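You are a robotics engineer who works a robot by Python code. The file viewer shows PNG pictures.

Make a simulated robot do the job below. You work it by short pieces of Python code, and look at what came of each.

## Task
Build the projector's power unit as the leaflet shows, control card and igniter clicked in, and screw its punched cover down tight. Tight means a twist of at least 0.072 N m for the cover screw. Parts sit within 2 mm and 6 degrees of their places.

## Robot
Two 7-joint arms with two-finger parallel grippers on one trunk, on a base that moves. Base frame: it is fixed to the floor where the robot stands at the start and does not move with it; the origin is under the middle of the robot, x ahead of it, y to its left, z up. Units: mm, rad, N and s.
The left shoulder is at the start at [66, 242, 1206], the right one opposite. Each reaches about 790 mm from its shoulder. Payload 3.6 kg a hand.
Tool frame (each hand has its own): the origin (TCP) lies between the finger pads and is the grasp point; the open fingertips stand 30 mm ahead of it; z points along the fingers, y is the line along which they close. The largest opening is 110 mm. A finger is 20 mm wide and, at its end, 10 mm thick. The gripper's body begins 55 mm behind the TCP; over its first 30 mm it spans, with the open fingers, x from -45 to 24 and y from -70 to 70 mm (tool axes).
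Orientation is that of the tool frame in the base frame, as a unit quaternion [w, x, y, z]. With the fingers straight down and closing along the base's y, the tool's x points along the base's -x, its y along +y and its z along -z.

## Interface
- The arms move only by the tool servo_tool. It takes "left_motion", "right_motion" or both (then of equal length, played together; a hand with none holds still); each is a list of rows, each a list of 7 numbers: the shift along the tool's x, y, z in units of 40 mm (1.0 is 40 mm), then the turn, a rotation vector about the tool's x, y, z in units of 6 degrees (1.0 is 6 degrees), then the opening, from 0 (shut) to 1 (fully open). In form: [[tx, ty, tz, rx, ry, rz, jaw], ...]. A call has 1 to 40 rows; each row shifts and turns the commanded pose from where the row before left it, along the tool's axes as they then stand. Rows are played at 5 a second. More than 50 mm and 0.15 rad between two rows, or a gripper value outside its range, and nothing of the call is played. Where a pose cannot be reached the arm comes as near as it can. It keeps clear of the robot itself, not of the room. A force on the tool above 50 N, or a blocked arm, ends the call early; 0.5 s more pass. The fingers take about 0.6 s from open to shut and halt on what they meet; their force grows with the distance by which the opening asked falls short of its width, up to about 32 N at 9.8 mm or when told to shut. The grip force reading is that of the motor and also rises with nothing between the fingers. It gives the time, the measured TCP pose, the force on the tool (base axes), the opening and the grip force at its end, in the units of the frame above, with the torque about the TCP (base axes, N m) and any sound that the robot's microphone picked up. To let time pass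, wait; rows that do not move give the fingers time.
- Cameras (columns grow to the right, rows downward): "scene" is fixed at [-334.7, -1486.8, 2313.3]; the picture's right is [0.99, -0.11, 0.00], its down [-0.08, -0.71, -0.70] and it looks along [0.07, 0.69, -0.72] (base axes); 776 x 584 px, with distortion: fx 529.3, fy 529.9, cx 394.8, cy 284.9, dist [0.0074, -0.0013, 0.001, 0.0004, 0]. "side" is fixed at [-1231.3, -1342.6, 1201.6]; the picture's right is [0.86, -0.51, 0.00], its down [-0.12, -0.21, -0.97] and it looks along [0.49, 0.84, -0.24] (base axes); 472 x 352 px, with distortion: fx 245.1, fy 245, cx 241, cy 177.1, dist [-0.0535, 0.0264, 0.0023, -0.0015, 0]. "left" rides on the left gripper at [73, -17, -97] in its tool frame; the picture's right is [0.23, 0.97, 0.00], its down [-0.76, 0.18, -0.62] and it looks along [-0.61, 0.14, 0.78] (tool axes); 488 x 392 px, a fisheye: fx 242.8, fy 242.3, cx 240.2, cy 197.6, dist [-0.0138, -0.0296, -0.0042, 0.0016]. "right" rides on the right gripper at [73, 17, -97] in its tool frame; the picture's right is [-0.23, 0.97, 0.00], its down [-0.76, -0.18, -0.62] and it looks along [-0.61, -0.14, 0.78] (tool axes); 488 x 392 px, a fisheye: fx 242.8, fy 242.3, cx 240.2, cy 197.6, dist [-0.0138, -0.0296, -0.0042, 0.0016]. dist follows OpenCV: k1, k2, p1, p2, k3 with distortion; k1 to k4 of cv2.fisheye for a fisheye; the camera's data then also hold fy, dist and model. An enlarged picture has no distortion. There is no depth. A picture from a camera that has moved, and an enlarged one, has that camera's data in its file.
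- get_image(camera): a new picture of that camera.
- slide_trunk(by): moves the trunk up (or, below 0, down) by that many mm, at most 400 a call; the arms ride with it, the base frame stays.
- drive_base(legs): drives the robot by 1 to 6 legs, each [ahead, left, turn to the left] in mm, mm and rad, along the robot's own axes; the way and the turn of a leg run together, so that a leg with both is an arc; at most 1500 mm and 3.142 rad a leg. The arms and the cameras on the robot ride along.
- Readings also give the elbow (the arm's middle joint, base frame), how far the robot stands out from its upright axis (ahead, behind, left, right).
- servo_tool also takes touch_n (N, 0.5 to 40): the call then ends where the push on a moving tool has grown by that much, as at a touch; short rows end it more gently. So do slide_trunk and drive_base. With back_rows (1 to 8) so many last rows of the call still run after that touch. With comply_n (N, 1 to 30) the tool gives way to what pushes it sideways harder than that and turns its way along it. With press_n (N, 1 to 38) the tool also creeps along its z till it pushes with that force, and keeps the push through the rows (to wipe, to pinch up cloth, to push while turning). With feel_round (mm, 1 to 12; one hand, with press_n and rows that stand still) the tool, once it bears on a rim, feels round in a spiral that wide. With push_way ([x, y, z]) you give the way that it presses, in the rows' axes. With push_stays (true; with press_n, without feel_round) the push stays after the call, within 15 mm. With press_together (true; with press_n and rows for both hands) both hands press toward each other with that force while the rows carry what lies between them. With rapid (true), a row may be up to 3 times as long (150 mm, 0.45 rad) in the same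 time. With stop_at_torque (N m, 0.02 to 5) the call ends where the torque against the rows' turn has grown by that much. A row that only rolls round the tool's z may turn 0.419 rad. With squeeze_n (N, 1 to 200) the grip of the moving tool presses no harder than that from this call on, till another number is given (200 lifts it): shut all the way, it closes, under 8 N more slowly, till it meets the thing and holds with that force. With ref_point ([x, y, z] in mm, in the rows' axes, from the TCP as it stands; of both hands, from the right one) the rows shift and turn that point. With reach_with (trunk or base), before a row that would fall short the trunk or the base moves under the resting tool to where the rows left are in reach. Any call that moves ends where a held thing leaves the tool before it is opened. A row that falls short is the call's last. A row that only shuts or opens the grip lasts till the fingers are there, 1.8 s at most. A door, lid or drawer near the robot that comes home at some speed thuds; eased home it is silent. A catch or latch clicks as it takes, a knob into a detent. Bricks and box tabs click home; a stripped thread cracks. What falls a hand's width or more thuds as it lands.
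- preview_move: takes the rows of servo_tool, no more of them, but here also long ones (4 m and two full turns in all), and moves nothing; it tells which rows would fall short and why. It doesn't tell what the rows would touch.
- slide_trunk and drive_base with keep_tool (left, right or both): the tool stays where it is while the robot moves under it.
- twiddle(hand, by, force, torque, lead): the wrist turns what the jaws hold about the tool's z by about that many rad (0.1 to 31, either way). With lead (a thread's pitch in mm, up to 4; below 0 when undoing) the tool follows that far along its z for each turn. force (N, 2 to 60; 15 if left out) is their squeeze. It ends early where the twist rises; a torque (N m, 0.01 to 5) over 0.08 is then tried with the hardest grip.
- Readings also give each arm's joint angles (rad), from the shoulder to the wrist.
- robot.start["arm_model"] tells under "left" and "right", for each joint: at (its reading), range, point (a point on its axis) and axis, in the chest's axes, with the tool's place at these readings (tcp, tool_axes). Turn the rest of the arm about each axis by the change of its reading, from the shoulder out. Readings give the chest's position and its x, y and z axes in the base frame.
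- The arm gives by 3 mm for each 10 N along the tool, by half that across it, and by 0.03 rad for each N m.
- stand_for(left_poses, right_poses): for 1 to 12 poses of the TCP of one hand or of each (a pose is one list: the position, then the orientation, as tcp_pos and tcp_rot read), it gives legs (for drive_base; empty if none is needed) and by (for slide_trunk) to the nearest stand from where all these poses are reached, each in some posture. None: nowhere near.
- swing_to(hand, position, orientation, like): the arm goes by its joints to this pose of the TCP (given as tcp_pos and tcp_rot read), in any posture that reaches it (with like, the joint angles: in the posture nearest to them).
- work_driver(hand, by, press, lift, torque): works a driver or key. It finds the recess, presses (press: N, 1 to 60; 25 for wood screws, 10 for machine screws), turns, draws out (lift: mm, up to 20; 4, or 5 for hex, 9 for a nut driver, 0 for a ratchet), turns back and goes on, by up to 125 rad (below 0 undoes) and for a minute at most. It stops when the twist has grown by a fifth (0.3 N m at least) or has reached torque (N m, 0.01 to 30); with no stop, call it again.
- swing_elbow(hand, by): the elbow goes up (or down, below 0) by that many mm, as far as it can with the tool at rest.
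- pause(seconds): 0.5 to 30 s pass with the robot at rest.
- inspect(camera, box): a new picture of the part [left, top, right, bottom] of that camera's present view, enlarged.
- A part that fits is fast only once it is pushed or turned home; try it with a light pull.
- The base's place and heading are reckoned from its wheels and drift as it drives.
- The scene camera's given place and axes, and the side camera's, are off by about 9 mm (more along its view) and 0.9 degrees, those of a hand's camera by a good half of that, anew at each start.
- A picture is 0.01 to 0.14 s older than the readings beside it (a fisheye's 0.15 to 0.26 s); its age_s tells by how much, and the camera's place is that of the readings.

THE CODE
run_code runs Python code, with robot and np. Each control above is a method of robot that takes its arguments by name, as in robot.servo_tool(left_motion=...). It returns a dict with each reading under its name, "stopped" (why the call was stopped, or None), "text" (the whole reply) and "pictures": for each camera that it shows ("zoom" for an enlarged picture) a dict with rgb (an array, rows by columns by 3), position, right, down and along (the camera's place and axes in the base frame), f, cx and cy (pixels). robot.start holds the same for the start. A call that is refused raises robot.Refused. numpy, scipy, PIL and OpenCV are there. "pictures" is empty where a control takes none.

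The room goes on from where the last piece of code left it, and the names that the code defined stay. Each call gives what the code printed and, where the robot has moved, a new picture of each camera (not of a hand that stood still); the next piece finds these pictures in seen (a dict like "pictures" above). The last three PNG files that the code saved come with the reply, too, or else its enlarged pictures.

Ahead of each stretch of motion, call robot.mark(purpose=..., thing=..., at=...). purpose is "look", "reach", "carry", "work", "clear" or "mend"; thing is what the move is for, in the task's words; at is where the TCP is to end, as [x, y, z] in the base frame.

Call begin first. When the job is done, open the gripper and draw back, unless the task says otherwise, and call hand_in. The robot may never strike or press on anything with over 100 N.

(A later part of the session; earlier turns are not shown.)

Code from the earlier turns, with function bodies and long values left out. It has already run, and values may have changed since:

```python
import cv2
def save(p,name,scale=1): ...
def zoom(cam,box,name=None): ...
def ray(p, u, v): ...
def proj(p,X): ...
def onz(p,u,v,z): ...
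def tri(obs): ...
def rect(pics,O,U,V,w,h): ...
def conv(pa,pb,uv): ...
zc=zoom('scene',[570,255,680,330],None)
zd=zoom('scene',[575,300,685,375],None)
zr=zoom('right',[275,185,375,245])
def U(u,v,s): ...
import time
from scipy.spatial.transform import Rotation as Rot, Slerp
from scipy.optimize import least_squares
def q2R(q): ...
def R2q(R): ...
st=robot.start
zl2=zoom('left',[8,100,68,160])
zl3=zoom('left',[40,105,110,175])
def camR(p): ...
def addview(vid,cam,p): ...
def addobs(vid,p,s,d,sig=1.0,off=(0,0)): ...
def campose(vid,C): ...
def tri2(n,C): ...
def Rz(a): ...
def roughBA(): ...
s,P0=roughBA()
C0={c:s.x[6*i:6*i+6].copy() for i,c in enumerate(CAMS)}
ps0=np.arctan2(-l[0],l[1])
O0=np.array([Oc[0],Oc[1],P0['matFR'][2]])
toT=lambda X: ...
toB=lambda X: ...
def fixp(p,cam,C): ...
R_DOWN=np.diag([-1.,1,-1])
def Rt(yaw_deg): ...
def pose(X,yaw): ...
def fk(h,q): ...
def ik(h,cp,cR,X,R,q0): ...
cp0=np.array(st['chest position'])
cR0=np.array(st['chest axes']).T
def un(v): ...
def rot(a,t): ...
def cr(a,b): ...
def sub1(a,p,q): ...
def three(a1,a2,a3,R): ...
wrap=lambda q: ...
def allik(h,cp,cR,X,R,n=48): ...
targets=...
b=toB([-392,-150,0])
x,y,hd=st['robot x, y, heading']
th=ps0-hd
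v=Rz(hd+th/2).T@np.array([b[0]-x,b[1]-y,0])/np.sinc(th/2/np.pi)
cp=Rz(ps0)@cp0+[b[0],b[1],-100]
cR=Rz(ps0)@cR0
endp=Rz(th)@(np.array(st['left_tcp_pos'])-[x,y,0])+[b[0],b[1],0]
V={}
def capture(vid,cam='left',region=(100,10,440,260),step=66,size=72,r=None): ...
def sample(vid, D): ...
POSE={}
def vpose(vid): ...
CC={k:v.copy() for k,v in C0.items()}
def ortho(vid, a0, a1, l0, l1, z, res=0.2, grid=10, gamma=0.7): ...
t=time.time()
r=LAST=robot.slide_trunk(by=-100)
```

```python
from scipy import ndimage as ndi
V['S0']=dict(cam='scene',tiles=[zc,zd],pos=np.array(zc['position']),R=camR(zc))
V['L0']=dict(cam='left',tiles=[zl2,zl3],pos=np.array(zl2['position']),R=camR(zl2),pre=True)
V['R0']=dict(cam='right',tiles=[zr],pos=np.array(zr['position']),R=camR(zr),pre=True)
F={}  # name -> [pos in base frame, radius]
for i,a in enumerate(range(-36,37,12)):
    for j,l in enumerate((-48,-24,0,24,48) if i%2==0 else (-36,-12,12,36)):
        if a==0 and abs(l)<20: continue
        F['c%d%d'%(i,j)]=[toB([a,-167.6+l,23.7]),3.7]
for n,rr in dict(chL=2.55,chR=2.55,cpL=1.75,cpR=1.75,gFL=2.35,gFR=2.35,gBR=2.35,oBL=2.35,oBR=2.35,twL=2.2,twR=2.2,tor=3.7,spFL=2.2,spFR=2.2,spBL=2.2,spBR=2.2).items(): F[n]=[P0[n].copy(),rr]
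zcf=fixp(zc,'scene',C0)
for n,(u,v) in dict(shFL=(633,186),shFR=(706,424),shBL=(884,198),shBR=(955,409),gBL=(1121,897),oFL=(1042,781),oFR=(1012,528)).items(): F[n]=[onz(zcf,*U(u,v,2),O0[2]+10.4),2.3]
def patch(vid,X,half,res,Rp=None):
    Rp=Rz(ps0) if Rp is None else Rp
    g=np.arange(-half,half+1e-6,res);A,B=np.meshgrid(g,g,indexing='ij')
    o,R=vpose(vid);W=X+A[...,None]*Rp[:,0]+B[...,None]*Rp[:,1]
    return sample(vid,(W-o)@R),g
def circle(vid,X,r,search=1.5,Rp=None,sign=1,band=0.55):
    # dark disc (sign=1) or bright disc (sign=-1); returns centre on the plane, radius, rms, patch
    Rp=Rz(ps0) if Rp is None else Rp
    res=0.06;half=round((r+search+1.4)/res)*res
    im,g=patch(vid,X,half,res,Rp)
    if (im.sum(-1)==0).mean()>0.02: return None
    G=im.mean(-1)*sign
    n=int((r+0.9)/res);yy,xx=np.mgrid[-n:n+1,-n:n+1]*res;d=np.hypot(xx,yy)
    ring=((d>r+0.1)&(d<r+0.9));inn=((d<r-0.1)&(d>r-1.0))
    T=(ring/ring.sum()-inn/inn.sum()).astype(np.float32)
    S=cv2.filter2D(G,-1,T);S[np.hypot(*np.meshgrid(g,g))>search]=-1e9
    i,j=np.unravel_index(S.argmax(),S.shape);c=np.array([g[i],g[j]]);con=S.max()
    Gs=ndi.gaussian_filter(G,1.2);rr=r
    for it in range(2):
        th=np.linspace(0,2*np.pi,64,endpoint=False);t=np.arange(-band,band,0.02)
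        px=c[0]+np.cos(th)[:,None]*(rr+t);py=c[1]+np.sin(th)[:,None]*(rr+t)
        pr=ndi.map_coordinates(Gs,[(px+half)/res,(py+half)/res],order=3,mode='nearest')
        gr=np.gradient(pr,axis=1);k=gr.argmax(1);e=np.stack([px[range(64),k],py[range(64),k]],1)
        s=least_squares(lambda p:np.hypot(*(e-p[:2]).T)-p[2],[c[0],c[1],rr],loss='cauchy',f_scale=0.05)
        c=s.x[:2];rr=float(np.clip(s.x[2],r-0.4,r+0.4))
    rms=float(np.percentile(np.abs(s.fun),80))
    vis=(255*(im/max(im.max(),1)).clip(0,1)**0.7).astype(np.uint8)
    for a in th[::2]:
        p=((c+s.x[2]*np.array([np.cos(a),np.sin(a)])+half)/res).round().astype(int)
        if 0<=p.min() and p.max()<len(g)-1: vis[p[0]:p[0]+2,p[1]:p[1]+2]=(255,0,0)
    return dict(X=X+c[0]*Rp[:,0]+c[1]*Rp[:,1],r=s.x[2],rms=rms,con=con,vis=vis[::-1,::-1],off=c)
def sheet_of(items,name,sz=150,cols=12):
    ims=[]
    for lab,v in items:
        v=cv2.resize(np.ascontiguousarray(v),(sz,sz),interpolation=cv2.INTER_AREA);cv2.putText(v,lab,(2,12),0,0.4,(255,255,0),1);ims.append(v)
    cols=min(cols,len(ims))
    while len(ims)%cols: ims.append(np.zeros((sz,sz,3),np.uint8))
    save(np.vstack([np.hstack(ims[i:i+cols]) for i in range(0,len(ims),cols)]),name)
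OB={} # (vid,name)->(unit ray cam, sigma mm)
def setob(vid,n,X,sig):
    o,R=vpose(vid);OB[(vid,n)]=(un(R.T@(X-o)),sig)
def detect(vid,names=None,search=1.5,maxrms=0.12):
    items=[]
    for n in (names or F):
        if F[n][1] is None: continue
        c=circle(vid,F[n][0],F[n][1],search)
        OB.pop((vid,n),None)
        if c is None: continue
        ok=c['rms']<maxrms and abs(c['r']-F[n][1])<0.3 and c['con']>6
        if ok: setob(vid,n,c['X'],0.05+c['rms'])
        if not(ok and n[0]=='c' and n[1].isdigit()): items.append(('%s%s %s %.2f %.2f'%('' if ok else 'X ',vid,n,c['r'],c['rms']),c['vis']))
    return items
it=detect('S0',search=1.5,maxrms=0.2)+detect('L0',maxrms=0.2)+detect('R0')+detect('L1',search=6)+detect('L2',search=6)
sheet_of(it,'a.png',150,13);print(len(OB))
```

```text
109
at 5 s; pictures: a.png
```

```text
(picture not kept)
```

```python
def circle(vid,X,r,search=1.5,Rp=None,sign=1,band=None,arc=None):
    Rp=Rz(ps0) if Rp is None else Rp
    o,_=vpose(vid);dist=np.linalg.norm(X-o)
    if band is None: band=1.0 if dist>330 else (0.7 if dist>200 else 0.5)
    res=0.06;half=round((r+search+1.6)/res)*res
    im,g=patch(vid,X,half,res,Rp)
    if (im.sum(-1)==0).mean()>0.02: return None
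    G=im.mean(-1)*sign
    n=int((r+0.9)/res);yy,xx=np.mgrid[-n:n+1,-n:n+1]*res;d=np.hypot(xx,yy)
    ring=((d>r+0.1)&(d<r+0.9));inn=((d<r-0.1)&(d>r-1.0))
    T=(ring/ring.sum()-inn/inn.sum()).astype(np.float32)
    S=cv2.filter2D(G,-1,T);S[np.hypot(*np.meshgrid(g,g))>search]=-1e9
    i,j=np.unravel_index(S.argmax(),S.shape);c=np.array([g[i],g[j]]);con=S.max()
    Gs=ndi.gaussian_filter(G,band*2.5);rr=r
    th=np.linspace(0,2*np.pi,64,endpoint=False) if arc is None else np.radians(np.linspace(arc[0],arc[1],64))
    for it in range(3):
        t=np.arange(-band,band+1e-6,0.02)
        px=c[0]+np.cos(th)[:,None]*(rr+t);py=c[1]+np.sin(th)[:,None]*(rr+t)
        pr=ndi.map_coordinates(Gs,[(px+half)/res,(py+half)/res],order=3,mode='nearest')
        gr=np.gradient(pr,axis=1);w=np.maximum(gr-0.4*gr.max(1,keepdims=True),0)+1e-9;w/=w.sum(1,keepdims=True)
        e=np.stack([(px*w).sum(1),(py*w).sum(1)],1)
        s=least_squares(lambda p:np.hypot(*(e-p[:2]).T)-p[2],[c[0],c[1],rr],loss='cauchy',f_scale=0.08*band)
        c=s.x[:2];rr=float(np.clip(s.x[2],r-0.4,r+0.4))
    rms=float(np.percentile(np.abs(s.fun),85));con=float(np.percentile(pr[:,-8:].mean(1)-pr.min(1),12))
    vis=(255*(im/max(im.max(),1)).clip(0,1)**0.7).astype(np.uint8)
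    for a in th[::2]:
        p=((c+s.x[2]*np.array([np.cos(a),np.sin(a)])+half)/res).round().astype(int)
        if 0<=p.min() and p.max()<len(g)-1: vis[p[0]:p[0]+2,p[1]:p[1]+2]=(255,0,0)
    return dict(X=X+c[0]*Rp[:,0]+c[1]*Rp[:,1],r=s.x[2],rms=rms,con=con,vis=vis[::-1,::-1],off=c,band=band)
def detect(vid,names=None,search=1.5,maxrms=0.2,show='bad'):
    items=[];k=0
    for n in (names or [n for n in F if n not in GONE]):
        if F[n][1] is None: continue
        c=circle(vid,F[n][0],F[n][1],search)
        OB.pop((vid,n),None)
        if c is None: continue
        ok=c['rms']<maxrms*c['band'] and abs(c['r']-F[n][1])<0.35 and c['con']>4
        if ok: setob(vid,n,c['X'],0.04*c['band']+0.6*c['rms']);k+=1
        if show=='all' or (not ok and c['con']>2): items.append(('%s%s %s %.2f %.2f'%('' if ok else 'X ',vid,n,c['r'],c['rms']),c['vis']))
    print(vid,'detected',k);return items
GONE=set();DR=np.zeros(3)
HE_t=np.array([71.5,-17.6,-97.9]);HE_R=camR(dict(right=[0.2272,0.9738,0],down=[-0.7616,0.1778,-0.6232],along=[-0.6068,0.1415,0.7821]))
def groups_():
    return [[n for n in F if n[0]=='c' and (n[1].isdigit() or n[1] in'hp')],['twL','twR'],['spFL','spFR','spBL','spBR'],['gFL','gFR','gBL','gBR','oFL','oFR','oBL','oBR'],['shFL','shFR','shBL','shBR'],['tFL','tFR','tBL','tBR']]
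def BA(sp=0.4,sr=1.5,verbose=True):
    global DR
    vids=[v for v in V if sum(k[0]==v for k in OB)>=3];cams=['scene','left','right']
    names=[n for n in F if sum(k[1]==n and k[0] in vids for k in OB)>=1]
    keys=[k for k in OB if k[0] in vids and k[1] in names]
    vi=np.array([vids.index(k[0]) for k in keys]);pi=np.array([names.index(k[1]) for k in keys])
    D=np.array([OB[k][0] for k in keys]);sg=np.array([OB[k][1] for k in keys])
    o0=np.array([vpose(v)[0] for v in vids]);R0=np.array([vpose(v)[1] for v in vids]);X0=np.array([F[n][0] for n in names])
    dist=np.linalg.norm(X0[pi]-o0[vi],axis=1)
    gp=np.array([V[v]['pos'] for v in vids]);gR=np.array([V[v]['R'] for v in vids]);ci=np.array([cams.index(V[v]['cam']) for v in vids]);pre=np.array([V[v].get('pre',False) for v in vids])
    wv=np.array([V[v].get('w',1.0) for v in vids])
    G=[[names.index(n) for n in g if n in names] for g in groups_()];G=[g for g in G if len(g)>1]
    nv=len(vids);lever=-HE_R.T@HE_t
    def unpack(x):
        dv=x[21:21+6*nv].reshape(-1,6)
        return x[:18].reshape(3,6),x[18:21],o0+dv[:,:3],R0@Rot.from_rotvec(dv[:,3:]/1000).as_matrix(),X0+x[21+6*nv:].reshape(-1,3)
    def viewres(C,dr,o,R):
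        c=C[ci];pp=gp+np.einsum('nij,nj->ni',gR,c[:,:3]);pR=gR@Rot.from_rotvec(c[:,3:]/1000).as_matrix()
        Rd=Rz(dr[2]/1000);pp=np.where(pre[:,None],(pp-O0)@Rd.T+O0+[dr[0],dr[1],0],pp);pR=np.where(pre[:,None,None],Rd@pR,pR)
        return (o+R@lever)-(pp+pR@lever),1000*Rot.from_matrix(R@pR.transpose(0,2,1)).as_rotvec()
    def f(x):
        C,dr,o,R,X=unpack(x)
        e=np.einsum('nji,nj->ni',R[vi],X[pi]-o[vi]);e/=np.linalg.norm(e,axis=1,keepdims=True)
        r1=(e-D)*(dist/sg)[:,None];n1=np.linalg.norm(r1,axis=1,keepdims=True);r1=r1/(1+(n1/3)**2)**0.25
        dp,dR=viewres(C,dr,o,R)
        return np.concatenate([r1.ravel(),(dp/sp*wv[:,None]).ravel(),(dR/sr*wv[:,None]).ravel(),(C/np.array([[7]*3+[10]*3,[3]*3+[6]*3,[3]*3+[6]*3])).ravel(),dr/10,((X-X0)/30).ravel()]+[(X[g,2]-X[g,2].mean())/0.06 for g in G])
    x0=np.r_[np.concatenate([CC[c] for c in cams]),DR,np.zeros(6*nv+3*len(names))]
    s=least_squares(f,x0,method='lm',max_nfev=30*len(x0))
    C,DR,o,R,X=unpack(s.x)
    for i,c in enumerate(cams): CC[c]=C[i].copy()
    for i,v in enumerate(vids): POSE[v]=(o[i],R[i])
    for i,n in enumerate(names): F[n][0]=X[i]
    rr=np.linalg.norm(s.fun[:3*len(keys)].reshape(-1,3),axis=1)
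    sd=np.sqrt(np.diag(np.linalg.pinv(s.jac.T@s.jac)))
    if verbose:
        print('cost',round(s.cost,1),'n',len(keys),'bad',[(k,round(float(e),1)) for k,e in zip(keys,rr) if e>2.6])
        print('left',CC['left'],'sd',sd[6:12],'drift',DR)
        dp,dR=viewres(C,DR,o,R)
        for i,v in enumerate(vids): print(v,(Rz(ps0).T@dp[i]).round(2),(Rz(ps0).T@dR[i]).round(1),'rms',round(float(np.sqrt((rr[vi==i]**2).mean())),2))
it=detect('S0')+detect('L0',maxrms=0.25)+detect('R0')+detect('L1',search=6)+detect('L2',search=6)
BA()
it=detect('S0')+detect('L0',maxrms=0.25)+detect('R0')+detect('L1',search=4)+detect('L2',search=4)
BA()
sheet_of(it,'a.png',150,10)
for n in F:
    if not n[1].isdigit(): print(n,toT(F[n][0]).round(2),end='; ')
```

```text
S0 detected 48
L0 detected 36
R0 detected 22
L1 detected 45
L2 detected 42
cost 45.7 n 193 bad []
left [ -2.302  -2.472   4.939   9.415 -10.84   -3.316] sd [2.071 1.984 1.954 1.227 2.067 2.483] drift [-0.045 -3.647 -1.058]
L1 [-0.7   0.13  0.18] [-1.9  0.  -0.5] rms 0.59
L2 [ 0.71 -0.1  -1.  ] [0.2 1.8 0.4] rms 0.51
S0 [ 0.02  0.01 -0.02] [-0.3 -0.1 -0.1] rms 0.41
L0 [ 0.03 -0.06  0.73] [ 1.3 -1.2 -0.1] rms 0.52
R0 [-0.03  0.06  0.07] [-0.3 -0.1  0.4] rms 0.24
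S0 detected 48
L0 detected 36
R0 detected 22
L1 detected 52
L2 detected 51
cost 53.0 n 209 bad []
left [ -2.846  -2.748   3.649   9.082 -10.041  -3.26 ] sd [2.038 1.97  1.92  1.126 2.011 2.457] drift [-0.199 -3.814 -0.91 ]
L1 [-0.88  0.25  0.06] [-2.4 -0.7 -0.5] rms 0.59
L2 [ 0.87 -0.23 -0.89] [1.2 2.5 0.4] rms 0.57
S0 [ 0.02  0.01 -0.02] [-0.3 -0.1 -0.1] rms 0.52
L0 [ 0.04 -0.06  0.76] [ 0.8 -1.3 -0. ] rms 0.51
R0 [-0.04  0.05  0.08] [-0.3 -0.1  0.4] rms 0.22
chL [  -4.72 -106.99   30.52]; chR [  -4.91 -235.23   30.52]; cpL [ -13.6  -106.98   30.52]; cpR [   3.97 -235.25   30.53]; gFL [105.9  -38.19  17.29]; gFR [ 105.73 -130.88   17.31]; gBR [ 174.9  -120.13   17.29]; oBL [96.05 10.98 17.26]; oBR [109.12  91.72  17.27]; twL [-4.41 58.7  61.06]; twR [ -4.65 -69.45  61.08]; tor [ 134.35 -120.07   27.69]; spFL [-36.63 207.06  30.94]; spFR [-36.71 159.69  30.94]; spBL [ 17.66 206.98  30.94]; spBR [ 17.62 159.62  30.95]; shFL [106.53 218.52  16.15]; shFR [106.39 125.8   16.16]; shBL [175.65 218.38  16.15]; shBR [175.49 136.59  16.15]; gBL [175.01 -38.31  17.28]; oFL [164.27  -0.04  17.26]; oFR [178.98  91.3   17.28];
at 5 s; pictures: a.png
```

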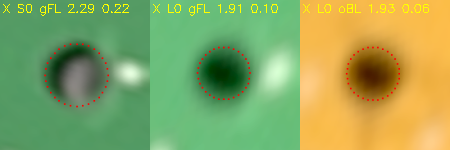

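```python
def reframe():
    global O0,ps0
    Oc=(F['twL'][0]+F['twR'][0])/2;l=F['twL'][0]-F['twR'][0];ps0=np.arctan2(-l[0],l[1]);O0=np.array([Oc[0],Oc[1],Oc[2]-54.0])
reframe();print(O0,np.degrees(ps0))
def cur():
    r=LAST;R=q2R(r['left_tcp_rot'])
    if 'left' in r.get('pictures',{}): R=camR(r['pictures']['left'])@HE_R.T
    return np.array(r['left_tcp_pos'],float),R
JAW=1.0
def mkrows(p0,R0,wps,R1=None,jaw=None,v=34,rv=0.13,rad=25,rs=(0,1),js=(0,1),n=None):
    pts=[np.array(p0,float)]+[np.array(w,float) for w in wps]
    dense=[pts[0]]
    for i in range(1,len(pts)-1):
        a,b,c=pts[i-1],pts[i],pts[i+1];rr=rad[i-1] if np.ndim(rad) else rad
        ra=min(rr,np.linalg.norm(b-a)*(0.95 if i==1 else 0.5));rc=min(rr,np.linalg.norm(c-b)*(0.95 if i==len(pts)-2 else 0.5))
        s,e=b+un(a-b)*ra,b+un(c-b)*rc
        dense+=[(1-t)**2*s+2*t*(1-t)*b+t*t*e for t in np.linspace(0,1,12)]
    dense=np.array(dense+[pts[-1]]);sl=np.r_[0,np.cumsum(np.linalg.norm(np.diff(dense,axis=0),axis=1)+1e-9)]
    R1=R0 if R1 is None else R1;w=Rot.from_matrix(R0.T@R1).as_rotvec() if np.ndim(R1)==2 else R0.T@np.array(R1);jaw=JAW if jaw is None else jaw
    for N in ([n] if n else range(2,41)):
        vel=np.minimum(1,np.minimum(np.arange(N)+0.8,np.arange(N)[::-1]+0.6)/2.5);u=np.r_[0,np.cumsum(vel)/vel.sum()]
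        P=np.stack([np.interp(u*sl[-1],sl,dense[:,k]) for k in range(3)],1)
        fr=np.clip((u-rs[0])/(rs[1]-rs[0]),0,1);fj=np.clip((u-js[0])/(js[1]-js[0]),0,1)
        if np.linalg.norm(np.diff(P,axis=0),axis=1).max()<=v and np.diff(fr).max()*np.linalg.norm(w)<=rv: break
    Rs=[R0@Rot.from_rotvec(w*f).as_matrix() for f in fr];rows=[]
    for i in range(N):
        rows.append([float(x) for x in np.r_[Rs[i].T@(P[i+1]-P[i])/40,Rot.from_matrix(Rs[i].T@Rs[i+1]).as_rotvec()/np.radians(6),JAW+(jaw-JAW)*fj[i+1]]])
    return rows
def brief(r):
    p,R=cur();e=Rot.from_matrix(Rz(ps0).T@R@R_DOWN).as_euler('zyx',degrees=True)
    extra=[l for l in r['text'].split('\n') if not l.startswith(('time','left_','right_','trunk','robot x','stands','chest'))]
    print('t',r['time'],'T',toT(p).round(1),'yaw,tilt',e.round(2),'F',(Rz(ps0).T@np.array(r['left_force'])).round(1),'M',r['left_wrist_torque'],'gap',r['left_finger_gap'],r['left_gripper_force'],'q',r['left_joint angles'],'chest',r['chest position'][2],'stopped',r['stopped'],extra)
def play(rows,**kw):
    global LAST,JAW
    LAST=robot.servo_tool(left_motion=rows,**kw);JAW=rows[-1][6];brief(LAST);return LAST
def mark(purpose,thing,X): robot.mark(purpose=purpose,thing=thing,at=[round(float(k),1) for k in X])
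p,R=cur();print(toT(p))
rows=mkrows(p,R,[toB([105,40,150])],Rt(-45),jaw=0.55)
print(len(rows),robot.preview_move(left_motion=rows)['text'])
mark('reach','insulating sheet',toB([191,177,75]))
r=play(rows);print(r['pictures'].keys())
capture('L3',region=(90,5,400,240),step=62,size=68)
save(ortho('L3',-80,230,-260,260,10,0.27,20),'a.png')
```

```text
[ 567.505 -290.925  827.71 ] -10.570398538524584
[ 23.688 -95.348 206.09 ]
9 every row is in reach
t 7.5 T [107.3  41.4 150. ] yaw,tilt [-44.71   0.25  -0.04] F [-0.7  0.5  0.2] M [0.02, -0.05, 0.02] gap 59.5 0.1 q [2.129, 0.75, -1.782, 1.894, 2.382, -1.829, 0.901] chest 1108.4 stopped None ["left joints allow a turn about the tool's z of: [4.538, -2.618]"]
dict_keys([])
at 8 s; pictures: scene, left, side, a.png
```

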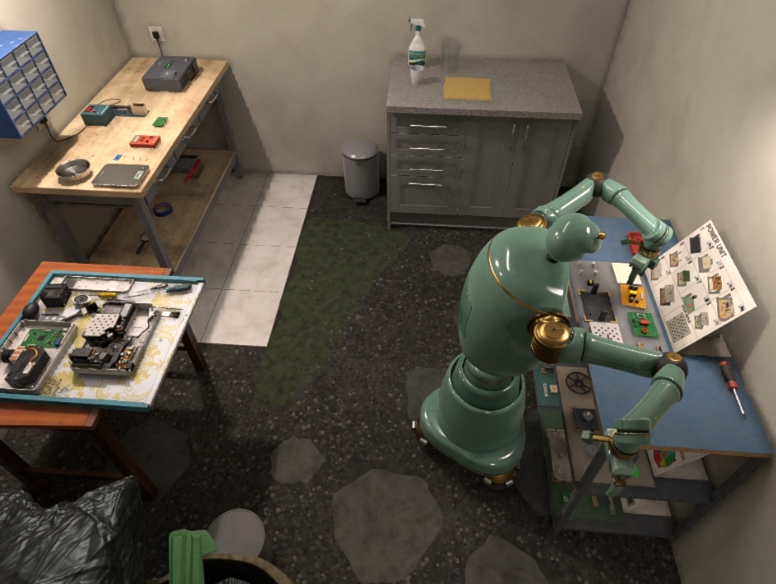

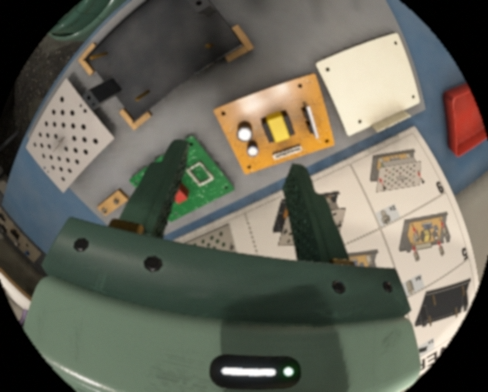

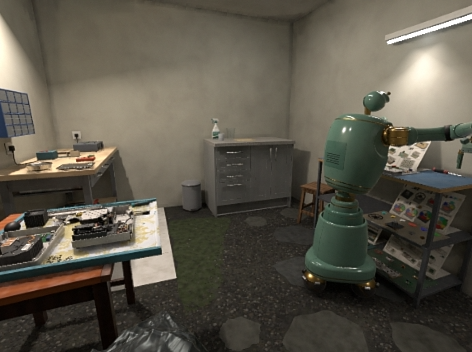

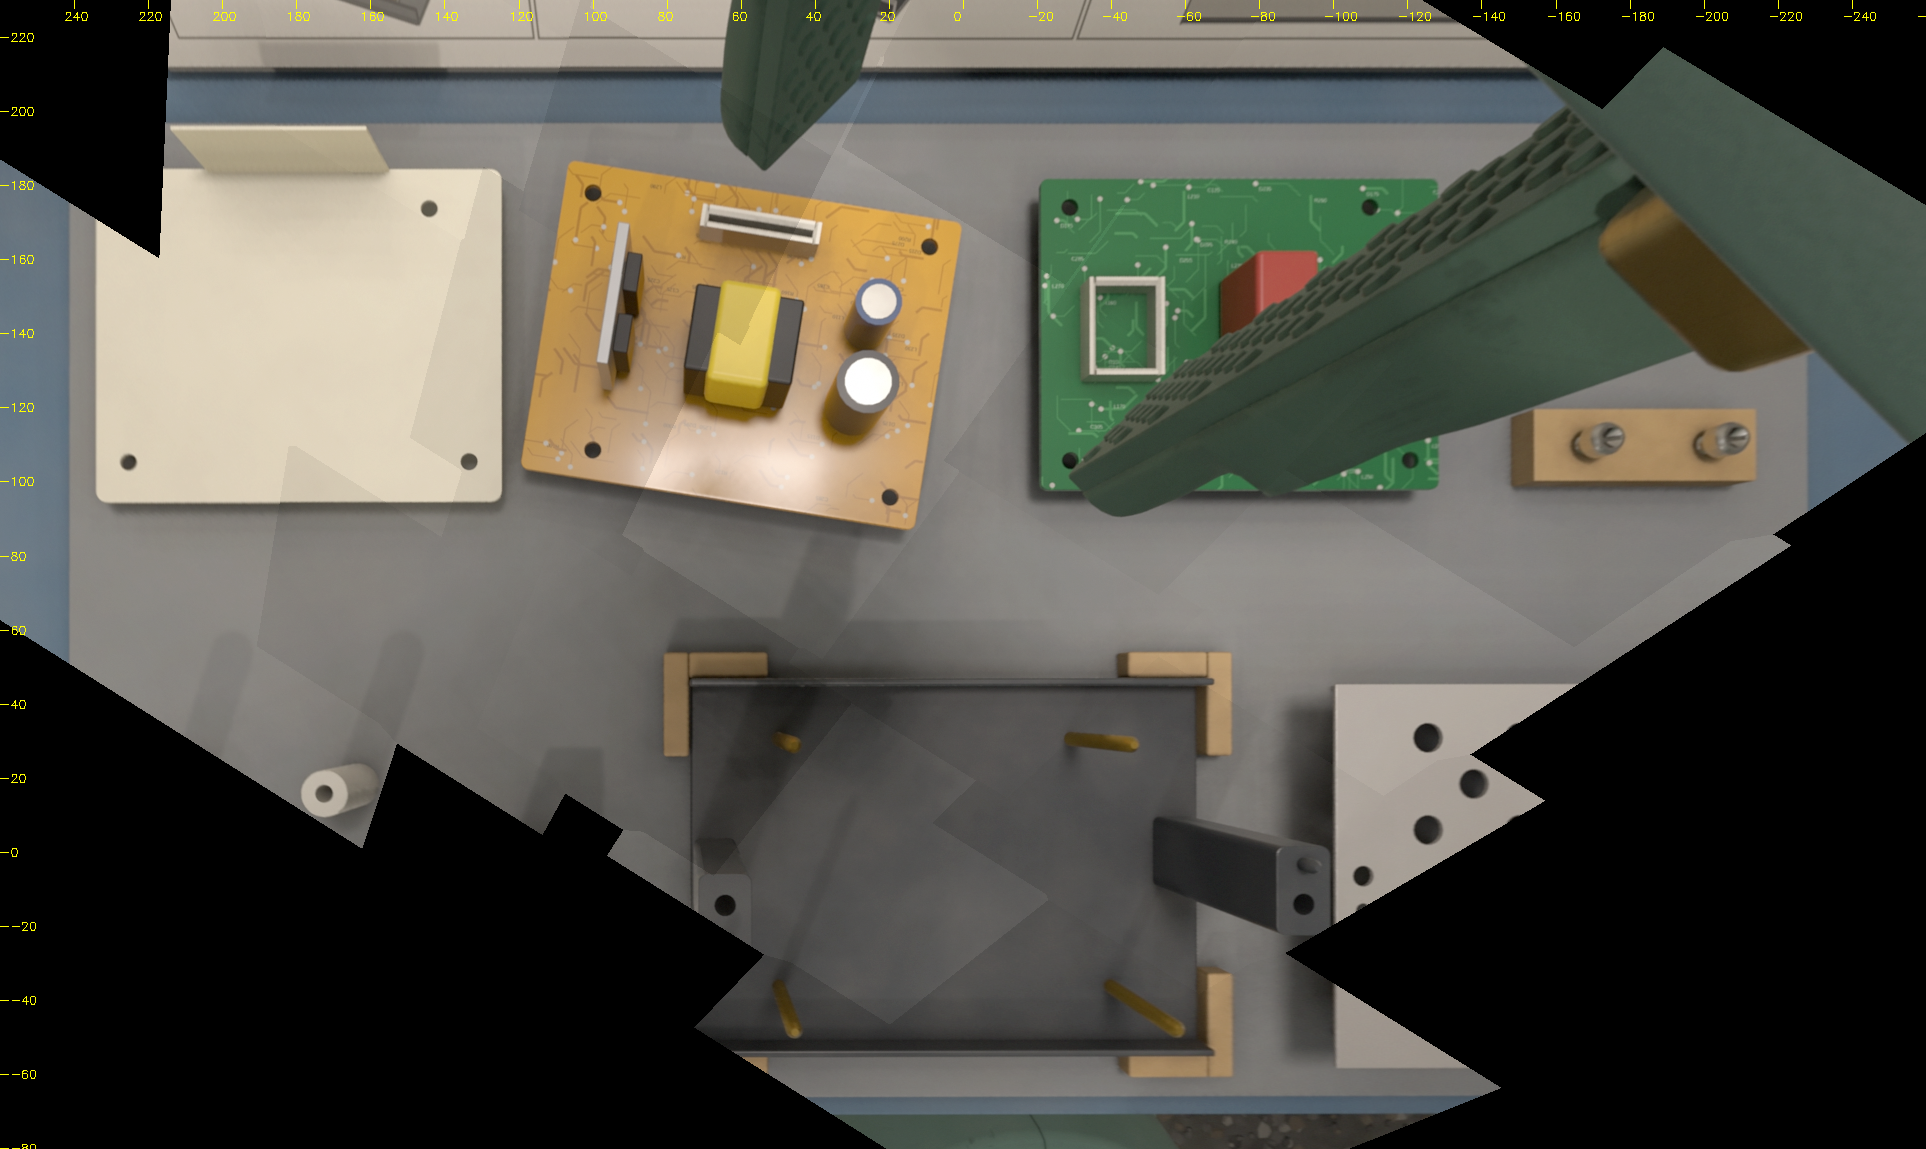

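```python
KF=np.array([[242.8,0,240.2],[0,242.3,197.6],[0,0,1]]);DF=np.array([-0.0138,-0.0296,-0.0042,0.0016])
def fish(c): return cv2.fisheye.projectPoints(np.atleast_2d(c)[None].astype(float),np.zeros(3),np.zeros(3),KF,DF)[0][0]
def addtiles(vid,Xs,size=60,margin=12):
    o,R=vpose(vid);boxes=V[vid].setdefault('boxes',[])
    for X in Xs:
        c=R.T@(X-o)
        if c[2]<0.42*np.linalg.norm(c): continue
        u,v=fish(c)[0]
        if not(3<u<485 and 3<v<270): continue
        if any((b[0]+margin<u or b[0]==0) and (u<b[2]-margin or b[2]==488) and (b[1]+margin<v or b[1]==0) and v<b[3]-margin for b in boxes): continue
        u0=int(np.clip(u-size/2,0,488-size));v0=int(np.clip(v-size/2,0,392-size));b=[u0,v0,u0+size,v0+size]
        try: V[vid]['tiles'].append(zoom('left',b));boxes.append(b)
        except robot.Refused as e: print('ref',b,e)
def cur():
    p=robot.get_image(camera='left')['pictures']['left']
    return np.array(LAST['left_tcp_pos'],float),camR(p)@HE_R.T
addtiles('L3',[F[n][0] for n in F])
it=detect('L3',search=3);BA(0.8,2.5);it=detect('L3');BA(0.8,2.5);reframe()
for v in ('L1','L2','L3'): print(v,(V[v]['R']@HE_R.T).T@(V[v]['pos']-V[v]['tcp']))
for n in F:
    if not n[1].isdigit(): print(n,toT(F[n][0]).round(2),end='; ')
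def he():
    c=CC['left'];return HE_t+HE_R@c[:3],HE_R@Rot.from_rotvec(c[3:]/1000).as_matrix()
def toolplane(vid,y,res=0.06,x=(-16,16),z=(-2,38)):
    t,R=he();Z,X=np.meshgrid(np.arange(z[0],z[1],res),np.arange(x[0],x[1],res),indexing='ij')
    im=sample(vid,(np.stack([X,np.full_like(X,y),Z],-1)-t)@R);im=(255*(im/255)**0.55).clip(0,255).astype(np.uint8)
    for xx in(-10,0,10): cv2.line(im,(int((xx-x[0])/res),0),(int((xx-x[0])/res),2000),(255,255,0),1)
    for zz in(10,20,30): cv2.line(im,(0,int((zz-z[0])/res)),(2000,int((zz-z[0])/res)),(255,255,0),1)
    return im
print(he()[0])
save(np.vstack([np.hstack([toolplane(v,s*V[v]['gap']/2) for s in(-1,1)]) for v in('L2','L3')]),'a.png')
```

```text
L3 detected 0
cost 40.7 n 209 bad []
left [-2.305 -2.322  3.132  8.628 -9.4   -3.169] sd [2.094 2.012 1.959 1.576 2.287 2.675] drift [-0.89  -2.538 -0.651]
L1 [-0.97  0.26 -0.08] [-3.1 -0.8 -0.7] rms 0.58
L2 [ 0.9  -0.25 -1.33] [0.7 2.8 0.3] rms 0.56
S0 [ 0.06 -0.01 -0.04] [-0.8 -0.3 -0.4] rms 0.51
L0 [ 0.15 -0.14  1.14] [ 0.9 -0.9 -0.1] rms 0.42
R0 [-0.15  0.12  0.34] [-0.7 -0.3  1. ] rms 0.22
L3 detected 0
cost 40.8 n 209 bad []
left [-2.09  -2.31   3.285  8.627 -9.371 -3.196] sd [2.094 2.012 1.959 1.575 2.286 2.674] drift [-0.911 -2.411 -0.648]
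L1 [-0.97  0.26 -0.08] [-3.1 -0.8 -0.7] rms 0.58
L2 [ 0.9  -0.24 -1.35] [0.7 2.8 0.3] rms 0.56
S0 [ 0.06 -0.01 -0.04] [-0.8 -0.3 -0.4] rms 0.51
L0 [ 0.15 -0.14  1.15] [ 0.9 -0.9 -0.1] rms 0.42
R0 [-0.15  0.12  0.33] [-0.7 -0.3  1. ] rms 0.22
L1 [ 74.013 -16.978 -99.59 ]
L2 [ 71.985 -16.954 -99.577]
L3 [ 72.703 -18.693 -98.866]
chL [   0.02 -101.93   23.29]; chR [   0.07 -230.58   23.28]; cpL [  -8.9  -101.94   23.29]; cpR [   8.98 -230.59   23.29]; gFL [110.88 -32.68  10.  ]; gFR [ 110.89 -125.67   10.02]; gBR [ 180.28 -114.76   10.  ]; oBL [100.9   16.64   9.97]; oBR [113.87  97.68   9.98]; twL [ 0.   64.28 53.99]; twR [ -0.   -64.28  54.01]; tor [ 139.59 -114.77   20.43]; spFL [-32.61 212.97  23.82]; spFR [-32.61 165.47  23.83]; spBL [ 21.84 213.01  23.82]; spBR [ 21.89 165.51  23.83]; shFL [111.02 224.89   8.88]; shFR [111.05 131.85   8.88]; shBL [180.38 224.9    8.88]; shBR [180.37 142.81   8.88]; gBL [180.24 -32.67   9.99]; oFL [169.38   5.72   9.97]; oFR [183.98  97.4    9.99]; [ 70.791 -19.581 -93.891]
at 8 s; pictures: a.png
```

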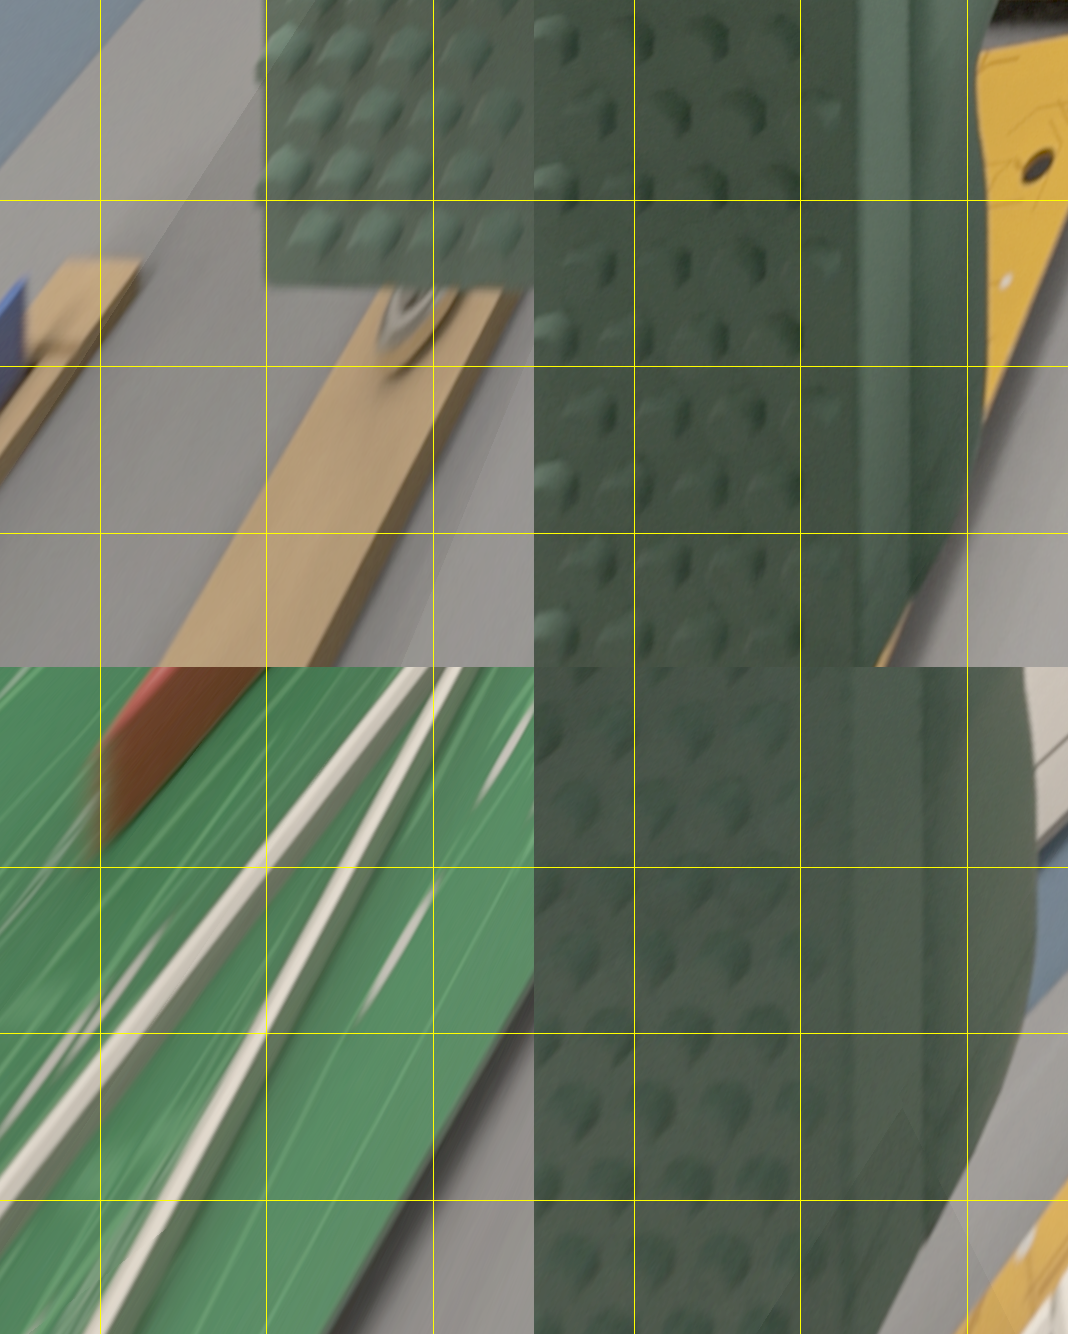

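```python
HE_t=np.array([73,-17,-97.5])
it=detect('L3',names=[n for n in F if n[0]!='c'],search=8);BA(0.8,2.5,False);it=detect('L3');BA(0.8,2.5);reframe()
print(he())
def toolz(vid,z=30,res=0.08,x=(-40,25),y=(-75,75),gamma=0.55):
    t,R=he();X,Y=np.meshgrid(np.arange(x[1],x[0],-res),np.arange(y[0],y[1],res),indexing='ij')
    im=sample(vid,(np.stack([X,Y,np.full_like(X,z)],-1)-t)@R);im=(255*(im/255).clip(0,1)**gamma).astype(np.uint8)
    return im
HE_pick=he()
save(np.vstack([toolz('L2'),toolz('L3')]),'a.png')
```

```text
L3 detected 13
L3 detected 49
cost 57.1 n 258 bad []
left [ 1.746 -2.25   3.346  8.193 -8.095 -4.539] sd [1.21  1.51  1.631 1.319 1.993 2.343] drift [-1.759 -0.855 -0.241]
L1 [-1.18  0.3  -0.24] [-2.8 -0.2 -0.1] rms 0.7
L2 [ 0.71 -0.19 -1.83] [1.1 3.6 0.9] rms 0.6
S0 [ 0.07 -0.05 -0.01] [-0.7 -0.3 -0.3] rms 0.58
L0 [ 0.17 -0.2   1.09] [ 0.6 -0.4 -0.1] rms 0.43
R0 [-0.18  0.2   0.3 ] [-0.7 -0.3  1.3] rms 0.22
L3 [ 0.42 -0.07  0.69] [-2.1 -0.9 -1. ] rms 0.52
(array([ 73.08 , -15.226, -93.481]), array([[ 0.226, -0.766, -0.602],
       [ 0.974,  0.183,  0.132],
       [ 0.009, -0.617,  0.787]]))
at 8 s; pictures: a.png
```

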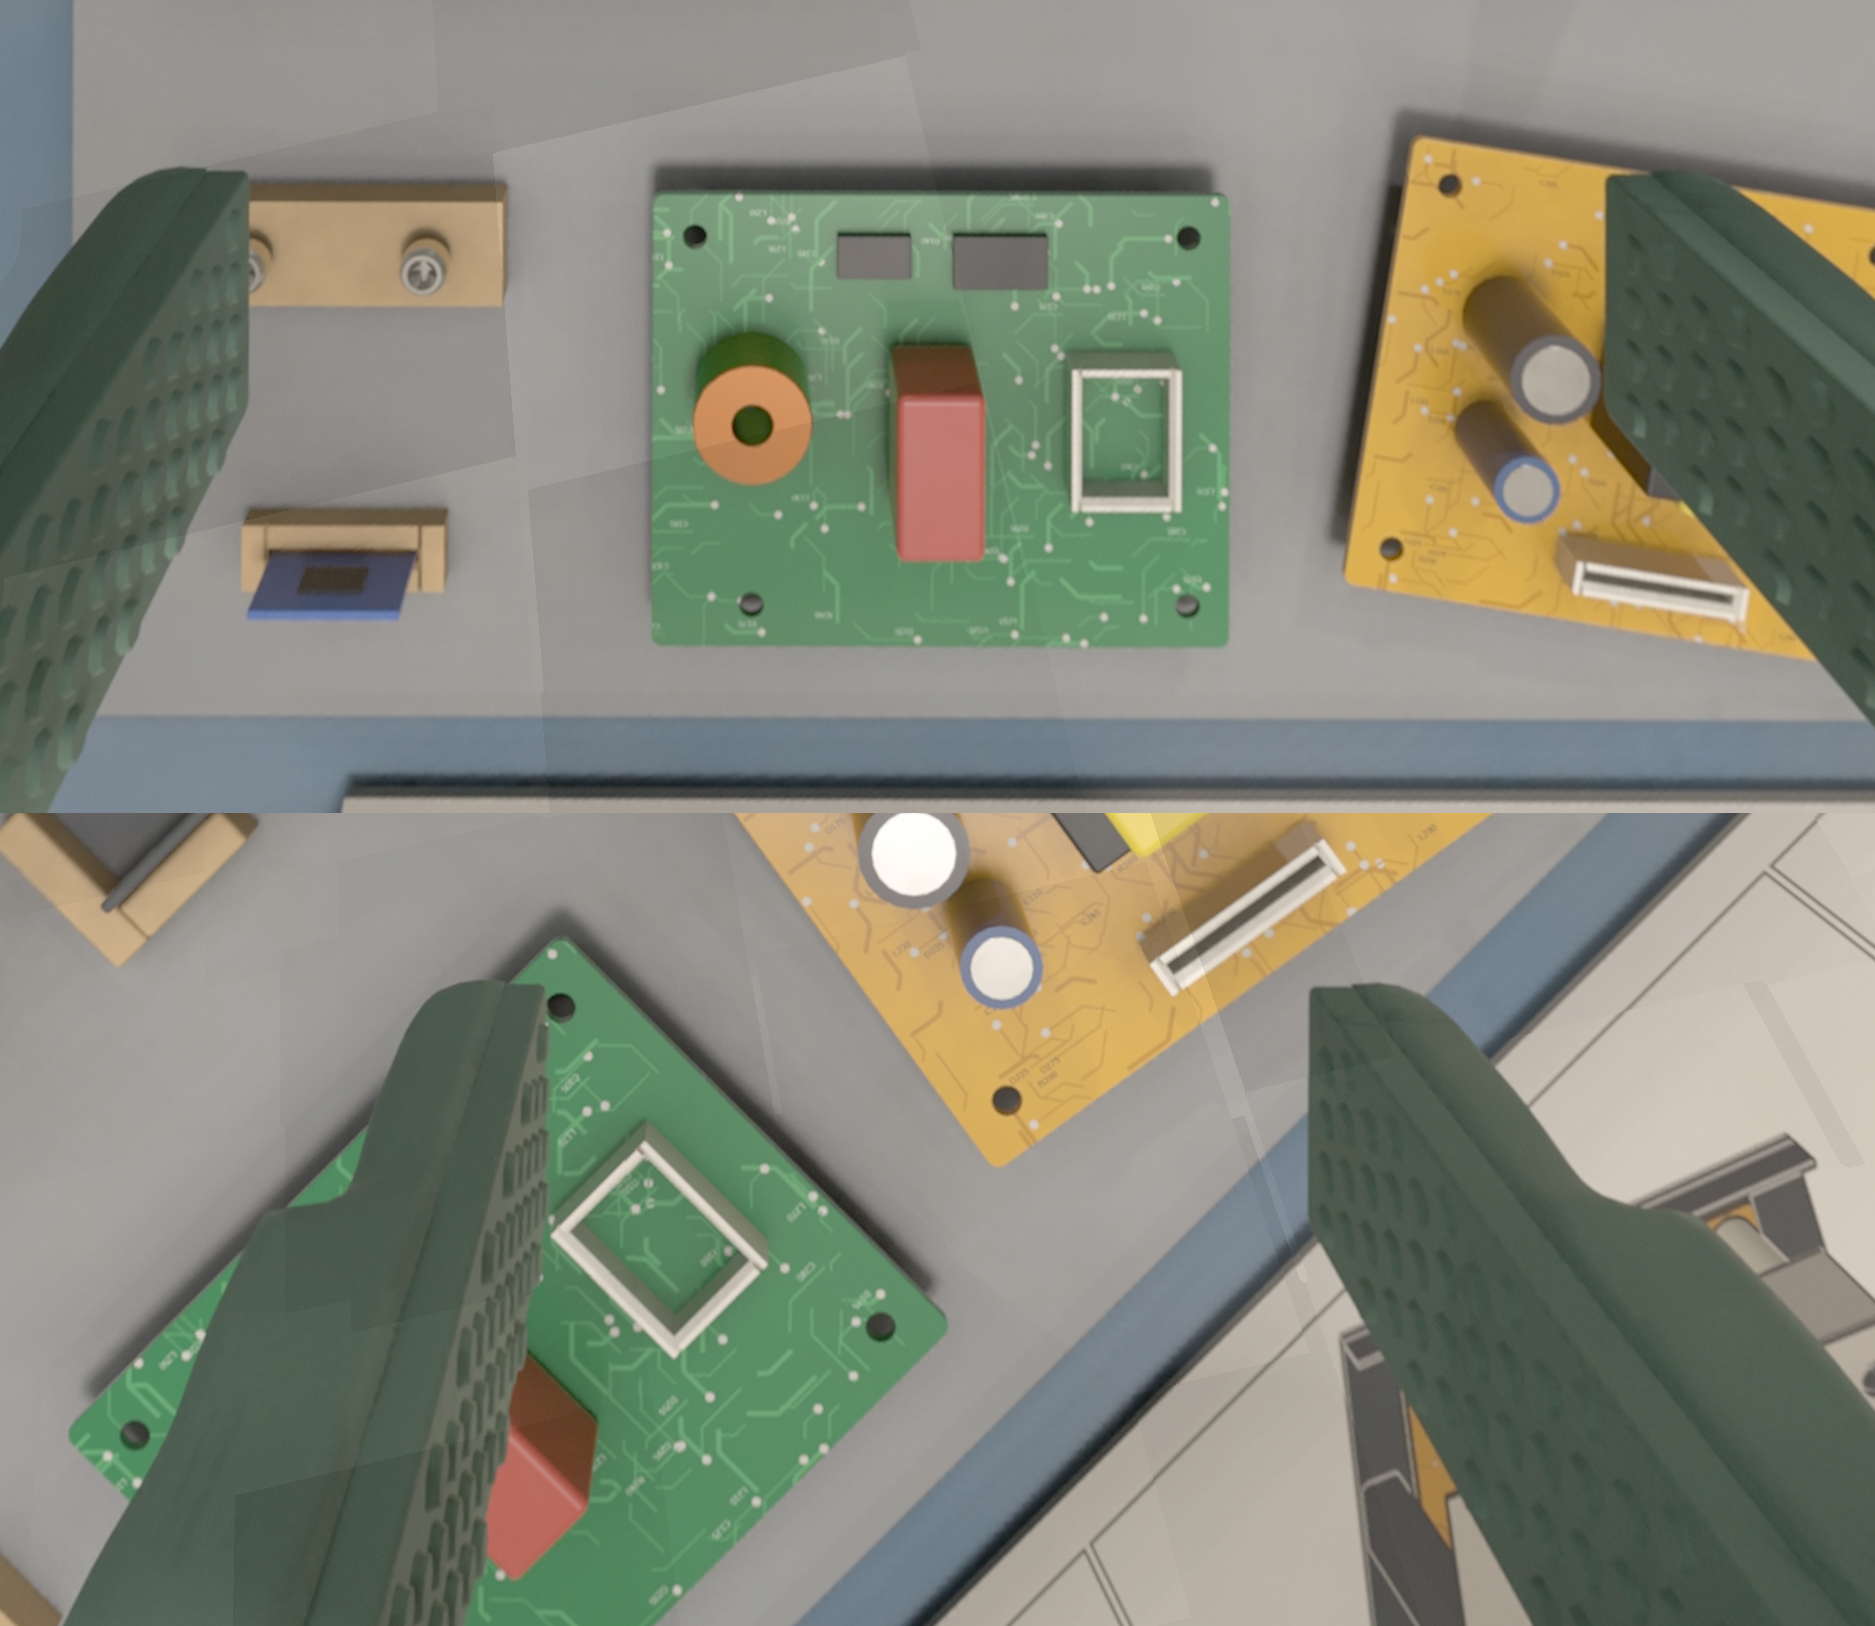

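```python
import inspect as _i
FING=[]
for (px,py),Xt in [((249,172),(9.5,-55,30)),((249,408),(-9.5,-55,30)),((1606,176),(9.5,55,30)),((1605,411),(-9.5,55,30))]:
    Xp=np.array([25-py*0.08,-75+px*0.08,30]);FING.append((un(HE_pick[1].T@(Xp-HE_pick[0])),np.array(Xt,float),0.25))
def BA(sp=0.8,sr=2.5,verbose=True):
    global DR
    vids=[v for v in V if sum(k[0]==v for k in OB)>=3];cams=['scene','left','right']
    names=[n for n in F if sum(k[1]==n and k[0] in vids for k in OB)>=1]
    keys=[k for k in OB if k[0] in vids and k[1] in names]
    vi=np.array([vids.index(k[0]) for k in keys]);pi=np.array([names.index(k[1]) for k in keys])
    D=np.array([OB[k][0] for k in keys]);sg=np.array([OB[k][1] for k in keys])
    o0=np.array([vpose(v)[0] for v in vids]);R0=np.array([vpose(v)[1] for v in vids]);X0=np.array([F[n][0] for n in names])
    dist=np.linalg.norm(X0[pi]-o0[vi],axis=1)
    gp=np.array([gpos(v) for v in vids]);gR=np.array([V[v]['R'] for v in vids]);ci=np.array([cams.index(V[v]['cam']) for v in vids]);pre=np.array([V[v].get('pre',False) for v in vids])
    wv=np.array([V[v].get('w',1.0) for v in vids])
    G=[[names.index(n) for n in g if n in names] for g in groups_()];G=[g for g in G if len(g)>1]
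    nv=len(vids);lever=-HE_R.T@HE_t
    fd=np.array([k[0] for k in FING]);fX=np.array([k[1] for k in FING]);fs=np.array([k[2] for k in FING])
    def unpack(x):
        dv=x[21:21+6*nv].reshape(-1,6)
        return x[:18].reshape(3,6),x[18:21],o0+dv[:,:3],R0@Rot.from_rotvec(dv[:,3:]/1000).as_matrix(),X0+x[21+6*nv:].reshape(-1,3)
    def viewres(C,dr,o,R):
        c=C[ci];pp=gp+np.einsum('nij,nj->ni',gR,c[:,:3]);pR=gR@Rot.from_rotvec(c[:,3:]/1000).as_matrix()
        Rd=Rz(dr[2]/1000);pp=np.where(pre[:,None],(pp-O0)@Rd.T+O0+[dr[0],dr[1],0],pp);pR=np.where(pre[:,None,None],Rd@pR,pR)
        return (o+R@lever)-(pp+pR@lever),1000*Rot.from_matrix(R@pR.transpose(0,2,1)).as_rotvec()
    def f(x):
        C,dr,o,R,X=unpack(x)
        e=np.einsum('nji,nj->ni',R[vi],X[pi]-o[vi]);e/=np.linalg.norm(e,axis=1,keepdims=True)
        r1=(e-D)*(dist/sg)[:,None];n1=np.linalg.norm(r1,axis=1,keepdims=True);r1=r1/(1+(n1/3)**2)**0.25
        dp,dR=viewres(C,dr,o,R)
        e=(fX-(HE_t+HE_R@C[1,:3]))@(HE_R@Rot.from_rotvec(C[1,3:]/1000).as_matrix());e=e-fd*np.linalg.norm(e,axis=1,keepdims=True)
        return np.concatenate([r1.ravel(),(e/fs[:,None]).ravel(),(dp/sp*wv[:,None]).ravel(),(dR/sr*wv[:,None]).ravel(),(C/np.array([[7]*3+[10]*3,[3]*3+[6]*3,[3]*3+[6]*3])).ravel(),dr/10,((X-X0)/60).ravel()]+[(X[g,2]-X[g,2].mean())/0.06 for g in G])
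    x0=np.r_[np.concatenate([CC[c] for c in cams]),DR,np.zeros(6*nv+3*len(names))]
    s=least_squares(f,x0,method='lm',max_nfev=30*len(x0))
    C,DR,o,R,X=unpack(s.x)
    for i,c in enumerate(cams): CC[c]=C[i].copy()
    for i,v in enumerate(vids): POSE[v]=(o[i],R[i])
    for i,n in enumerate(names): F[n][0]=X[i]
    rr=np.linalg.norm(s.fun[:3*len(keys)].reshape(-1,3),axis=1)
    sd=np.sqrt(np.diag(np.linalg.pinv(s.jac.T@s.jac)))
    reframe()
    if verbose:
        print('cost',round(s.cost,1),'n',len(keys),'bad',[(k,round(float(e),1)) for k,e in zip(keys,rr) if e>2.6])
        print('left',he()[0],CC['left'][3:],'sd',sd[6:12],'drift',DR,'O0',O0)
        dp,dR=viewres(C,DR,o,R)
        for i,v in enumerate(vids): print(v,(Rz(ps0).T@dp[i]).round(2),(Rz(ps0).T@dR[i]).round(1),'rms',round(float(np.sqrt((rr[vi==i]**2).mean())),2))
def gpos(v):
    v=V[v]
    if v['cam']=='left' and 'tcp' in v: return (v['pos']+v['tcp']+v['R']@HE_R.T@HE_t)/2
    return v['pos']
def vpose(vid):
    if vid in POSE: return POSE[vid]
    v=V[vid];c=CC[v['cam']]
    return gpos(vid)+v['R']@c[:3],v['R']@Rot.from_rotvec(c[3:]/1000).as_matrix()
V['L0']['tcp']=np.array(st['left_tcp_pos'])
BA()
def toolpose(vid):
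    o,R=vpose(vid);t,Rh=he();Rt_=R@Rh.T;return o-Rt_@t,Rt_
for v in('L2','L3'): print(toT(toolpose(v)[0]))
t,R=he();Z,Y=np.meshgrid(np.arange(-45,35,0.1),np.arange(20,60,0.1),indexing='ij')
im=sample('L3',(np.stack([np.full_like(Z,10),Y,Z],-1)-t)@R);im=(255*(im/255)**0.5).clip(0,255).astype(np.uint8);im[50::100]=255;im[:,::100]=255
save(im,'a.png')
capture('S1',cam='scene',region=(575,255,675,365),step=48,size=56)
save(np.vstack([np.hstack([ortho(v,-60,60,-80,80,37.5,0.165,10,0.55) for v in vv]) for vv in(('L1','L2'),('L3','S0'))]),'b.png')
save(np.hstack([ortho(v,165,215,140,230,25,0.1,10) for v in('L3','S0')]),'c.png')
```

```text
cost 58.0 n 258 bad []
left [ 72.365 -14.66  -95.136] [ 8.206 -7.509 -5.403] sd [0.29  0.234 0.34  1.315 1.649 1.541] drift [-1.27  -1.092 -0.338] O0 [ 568.575 -284.683  826.383]
L1 [-1.45  0.24  0.09] [-2.7 -0.2 -0.4] rms 0.7
L2 [ 1.46 -0.24 -1.61] [1.2 3.6 0.5] rms 0.6
S0 [ 0.08 -0.06  0.01] [-0.7 -0.3 -0.2] rms 0.58
L0 [ 0.15 -0.22  0.62] [ 0.8 -0.3 -0.3] rms 0.42
R0 [-0.16  0.21  0.36] [-0.7 -0.3  1.4] rms 0.23
L3 [-0.09  0.07  0.52] [-2.  -0.9 -1.4] rms 0.52
[  25.443 -101.969  206.848]
[106.931  34.13  152.525]
at 8 s; pictures: a.png, b.png, c.png
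```

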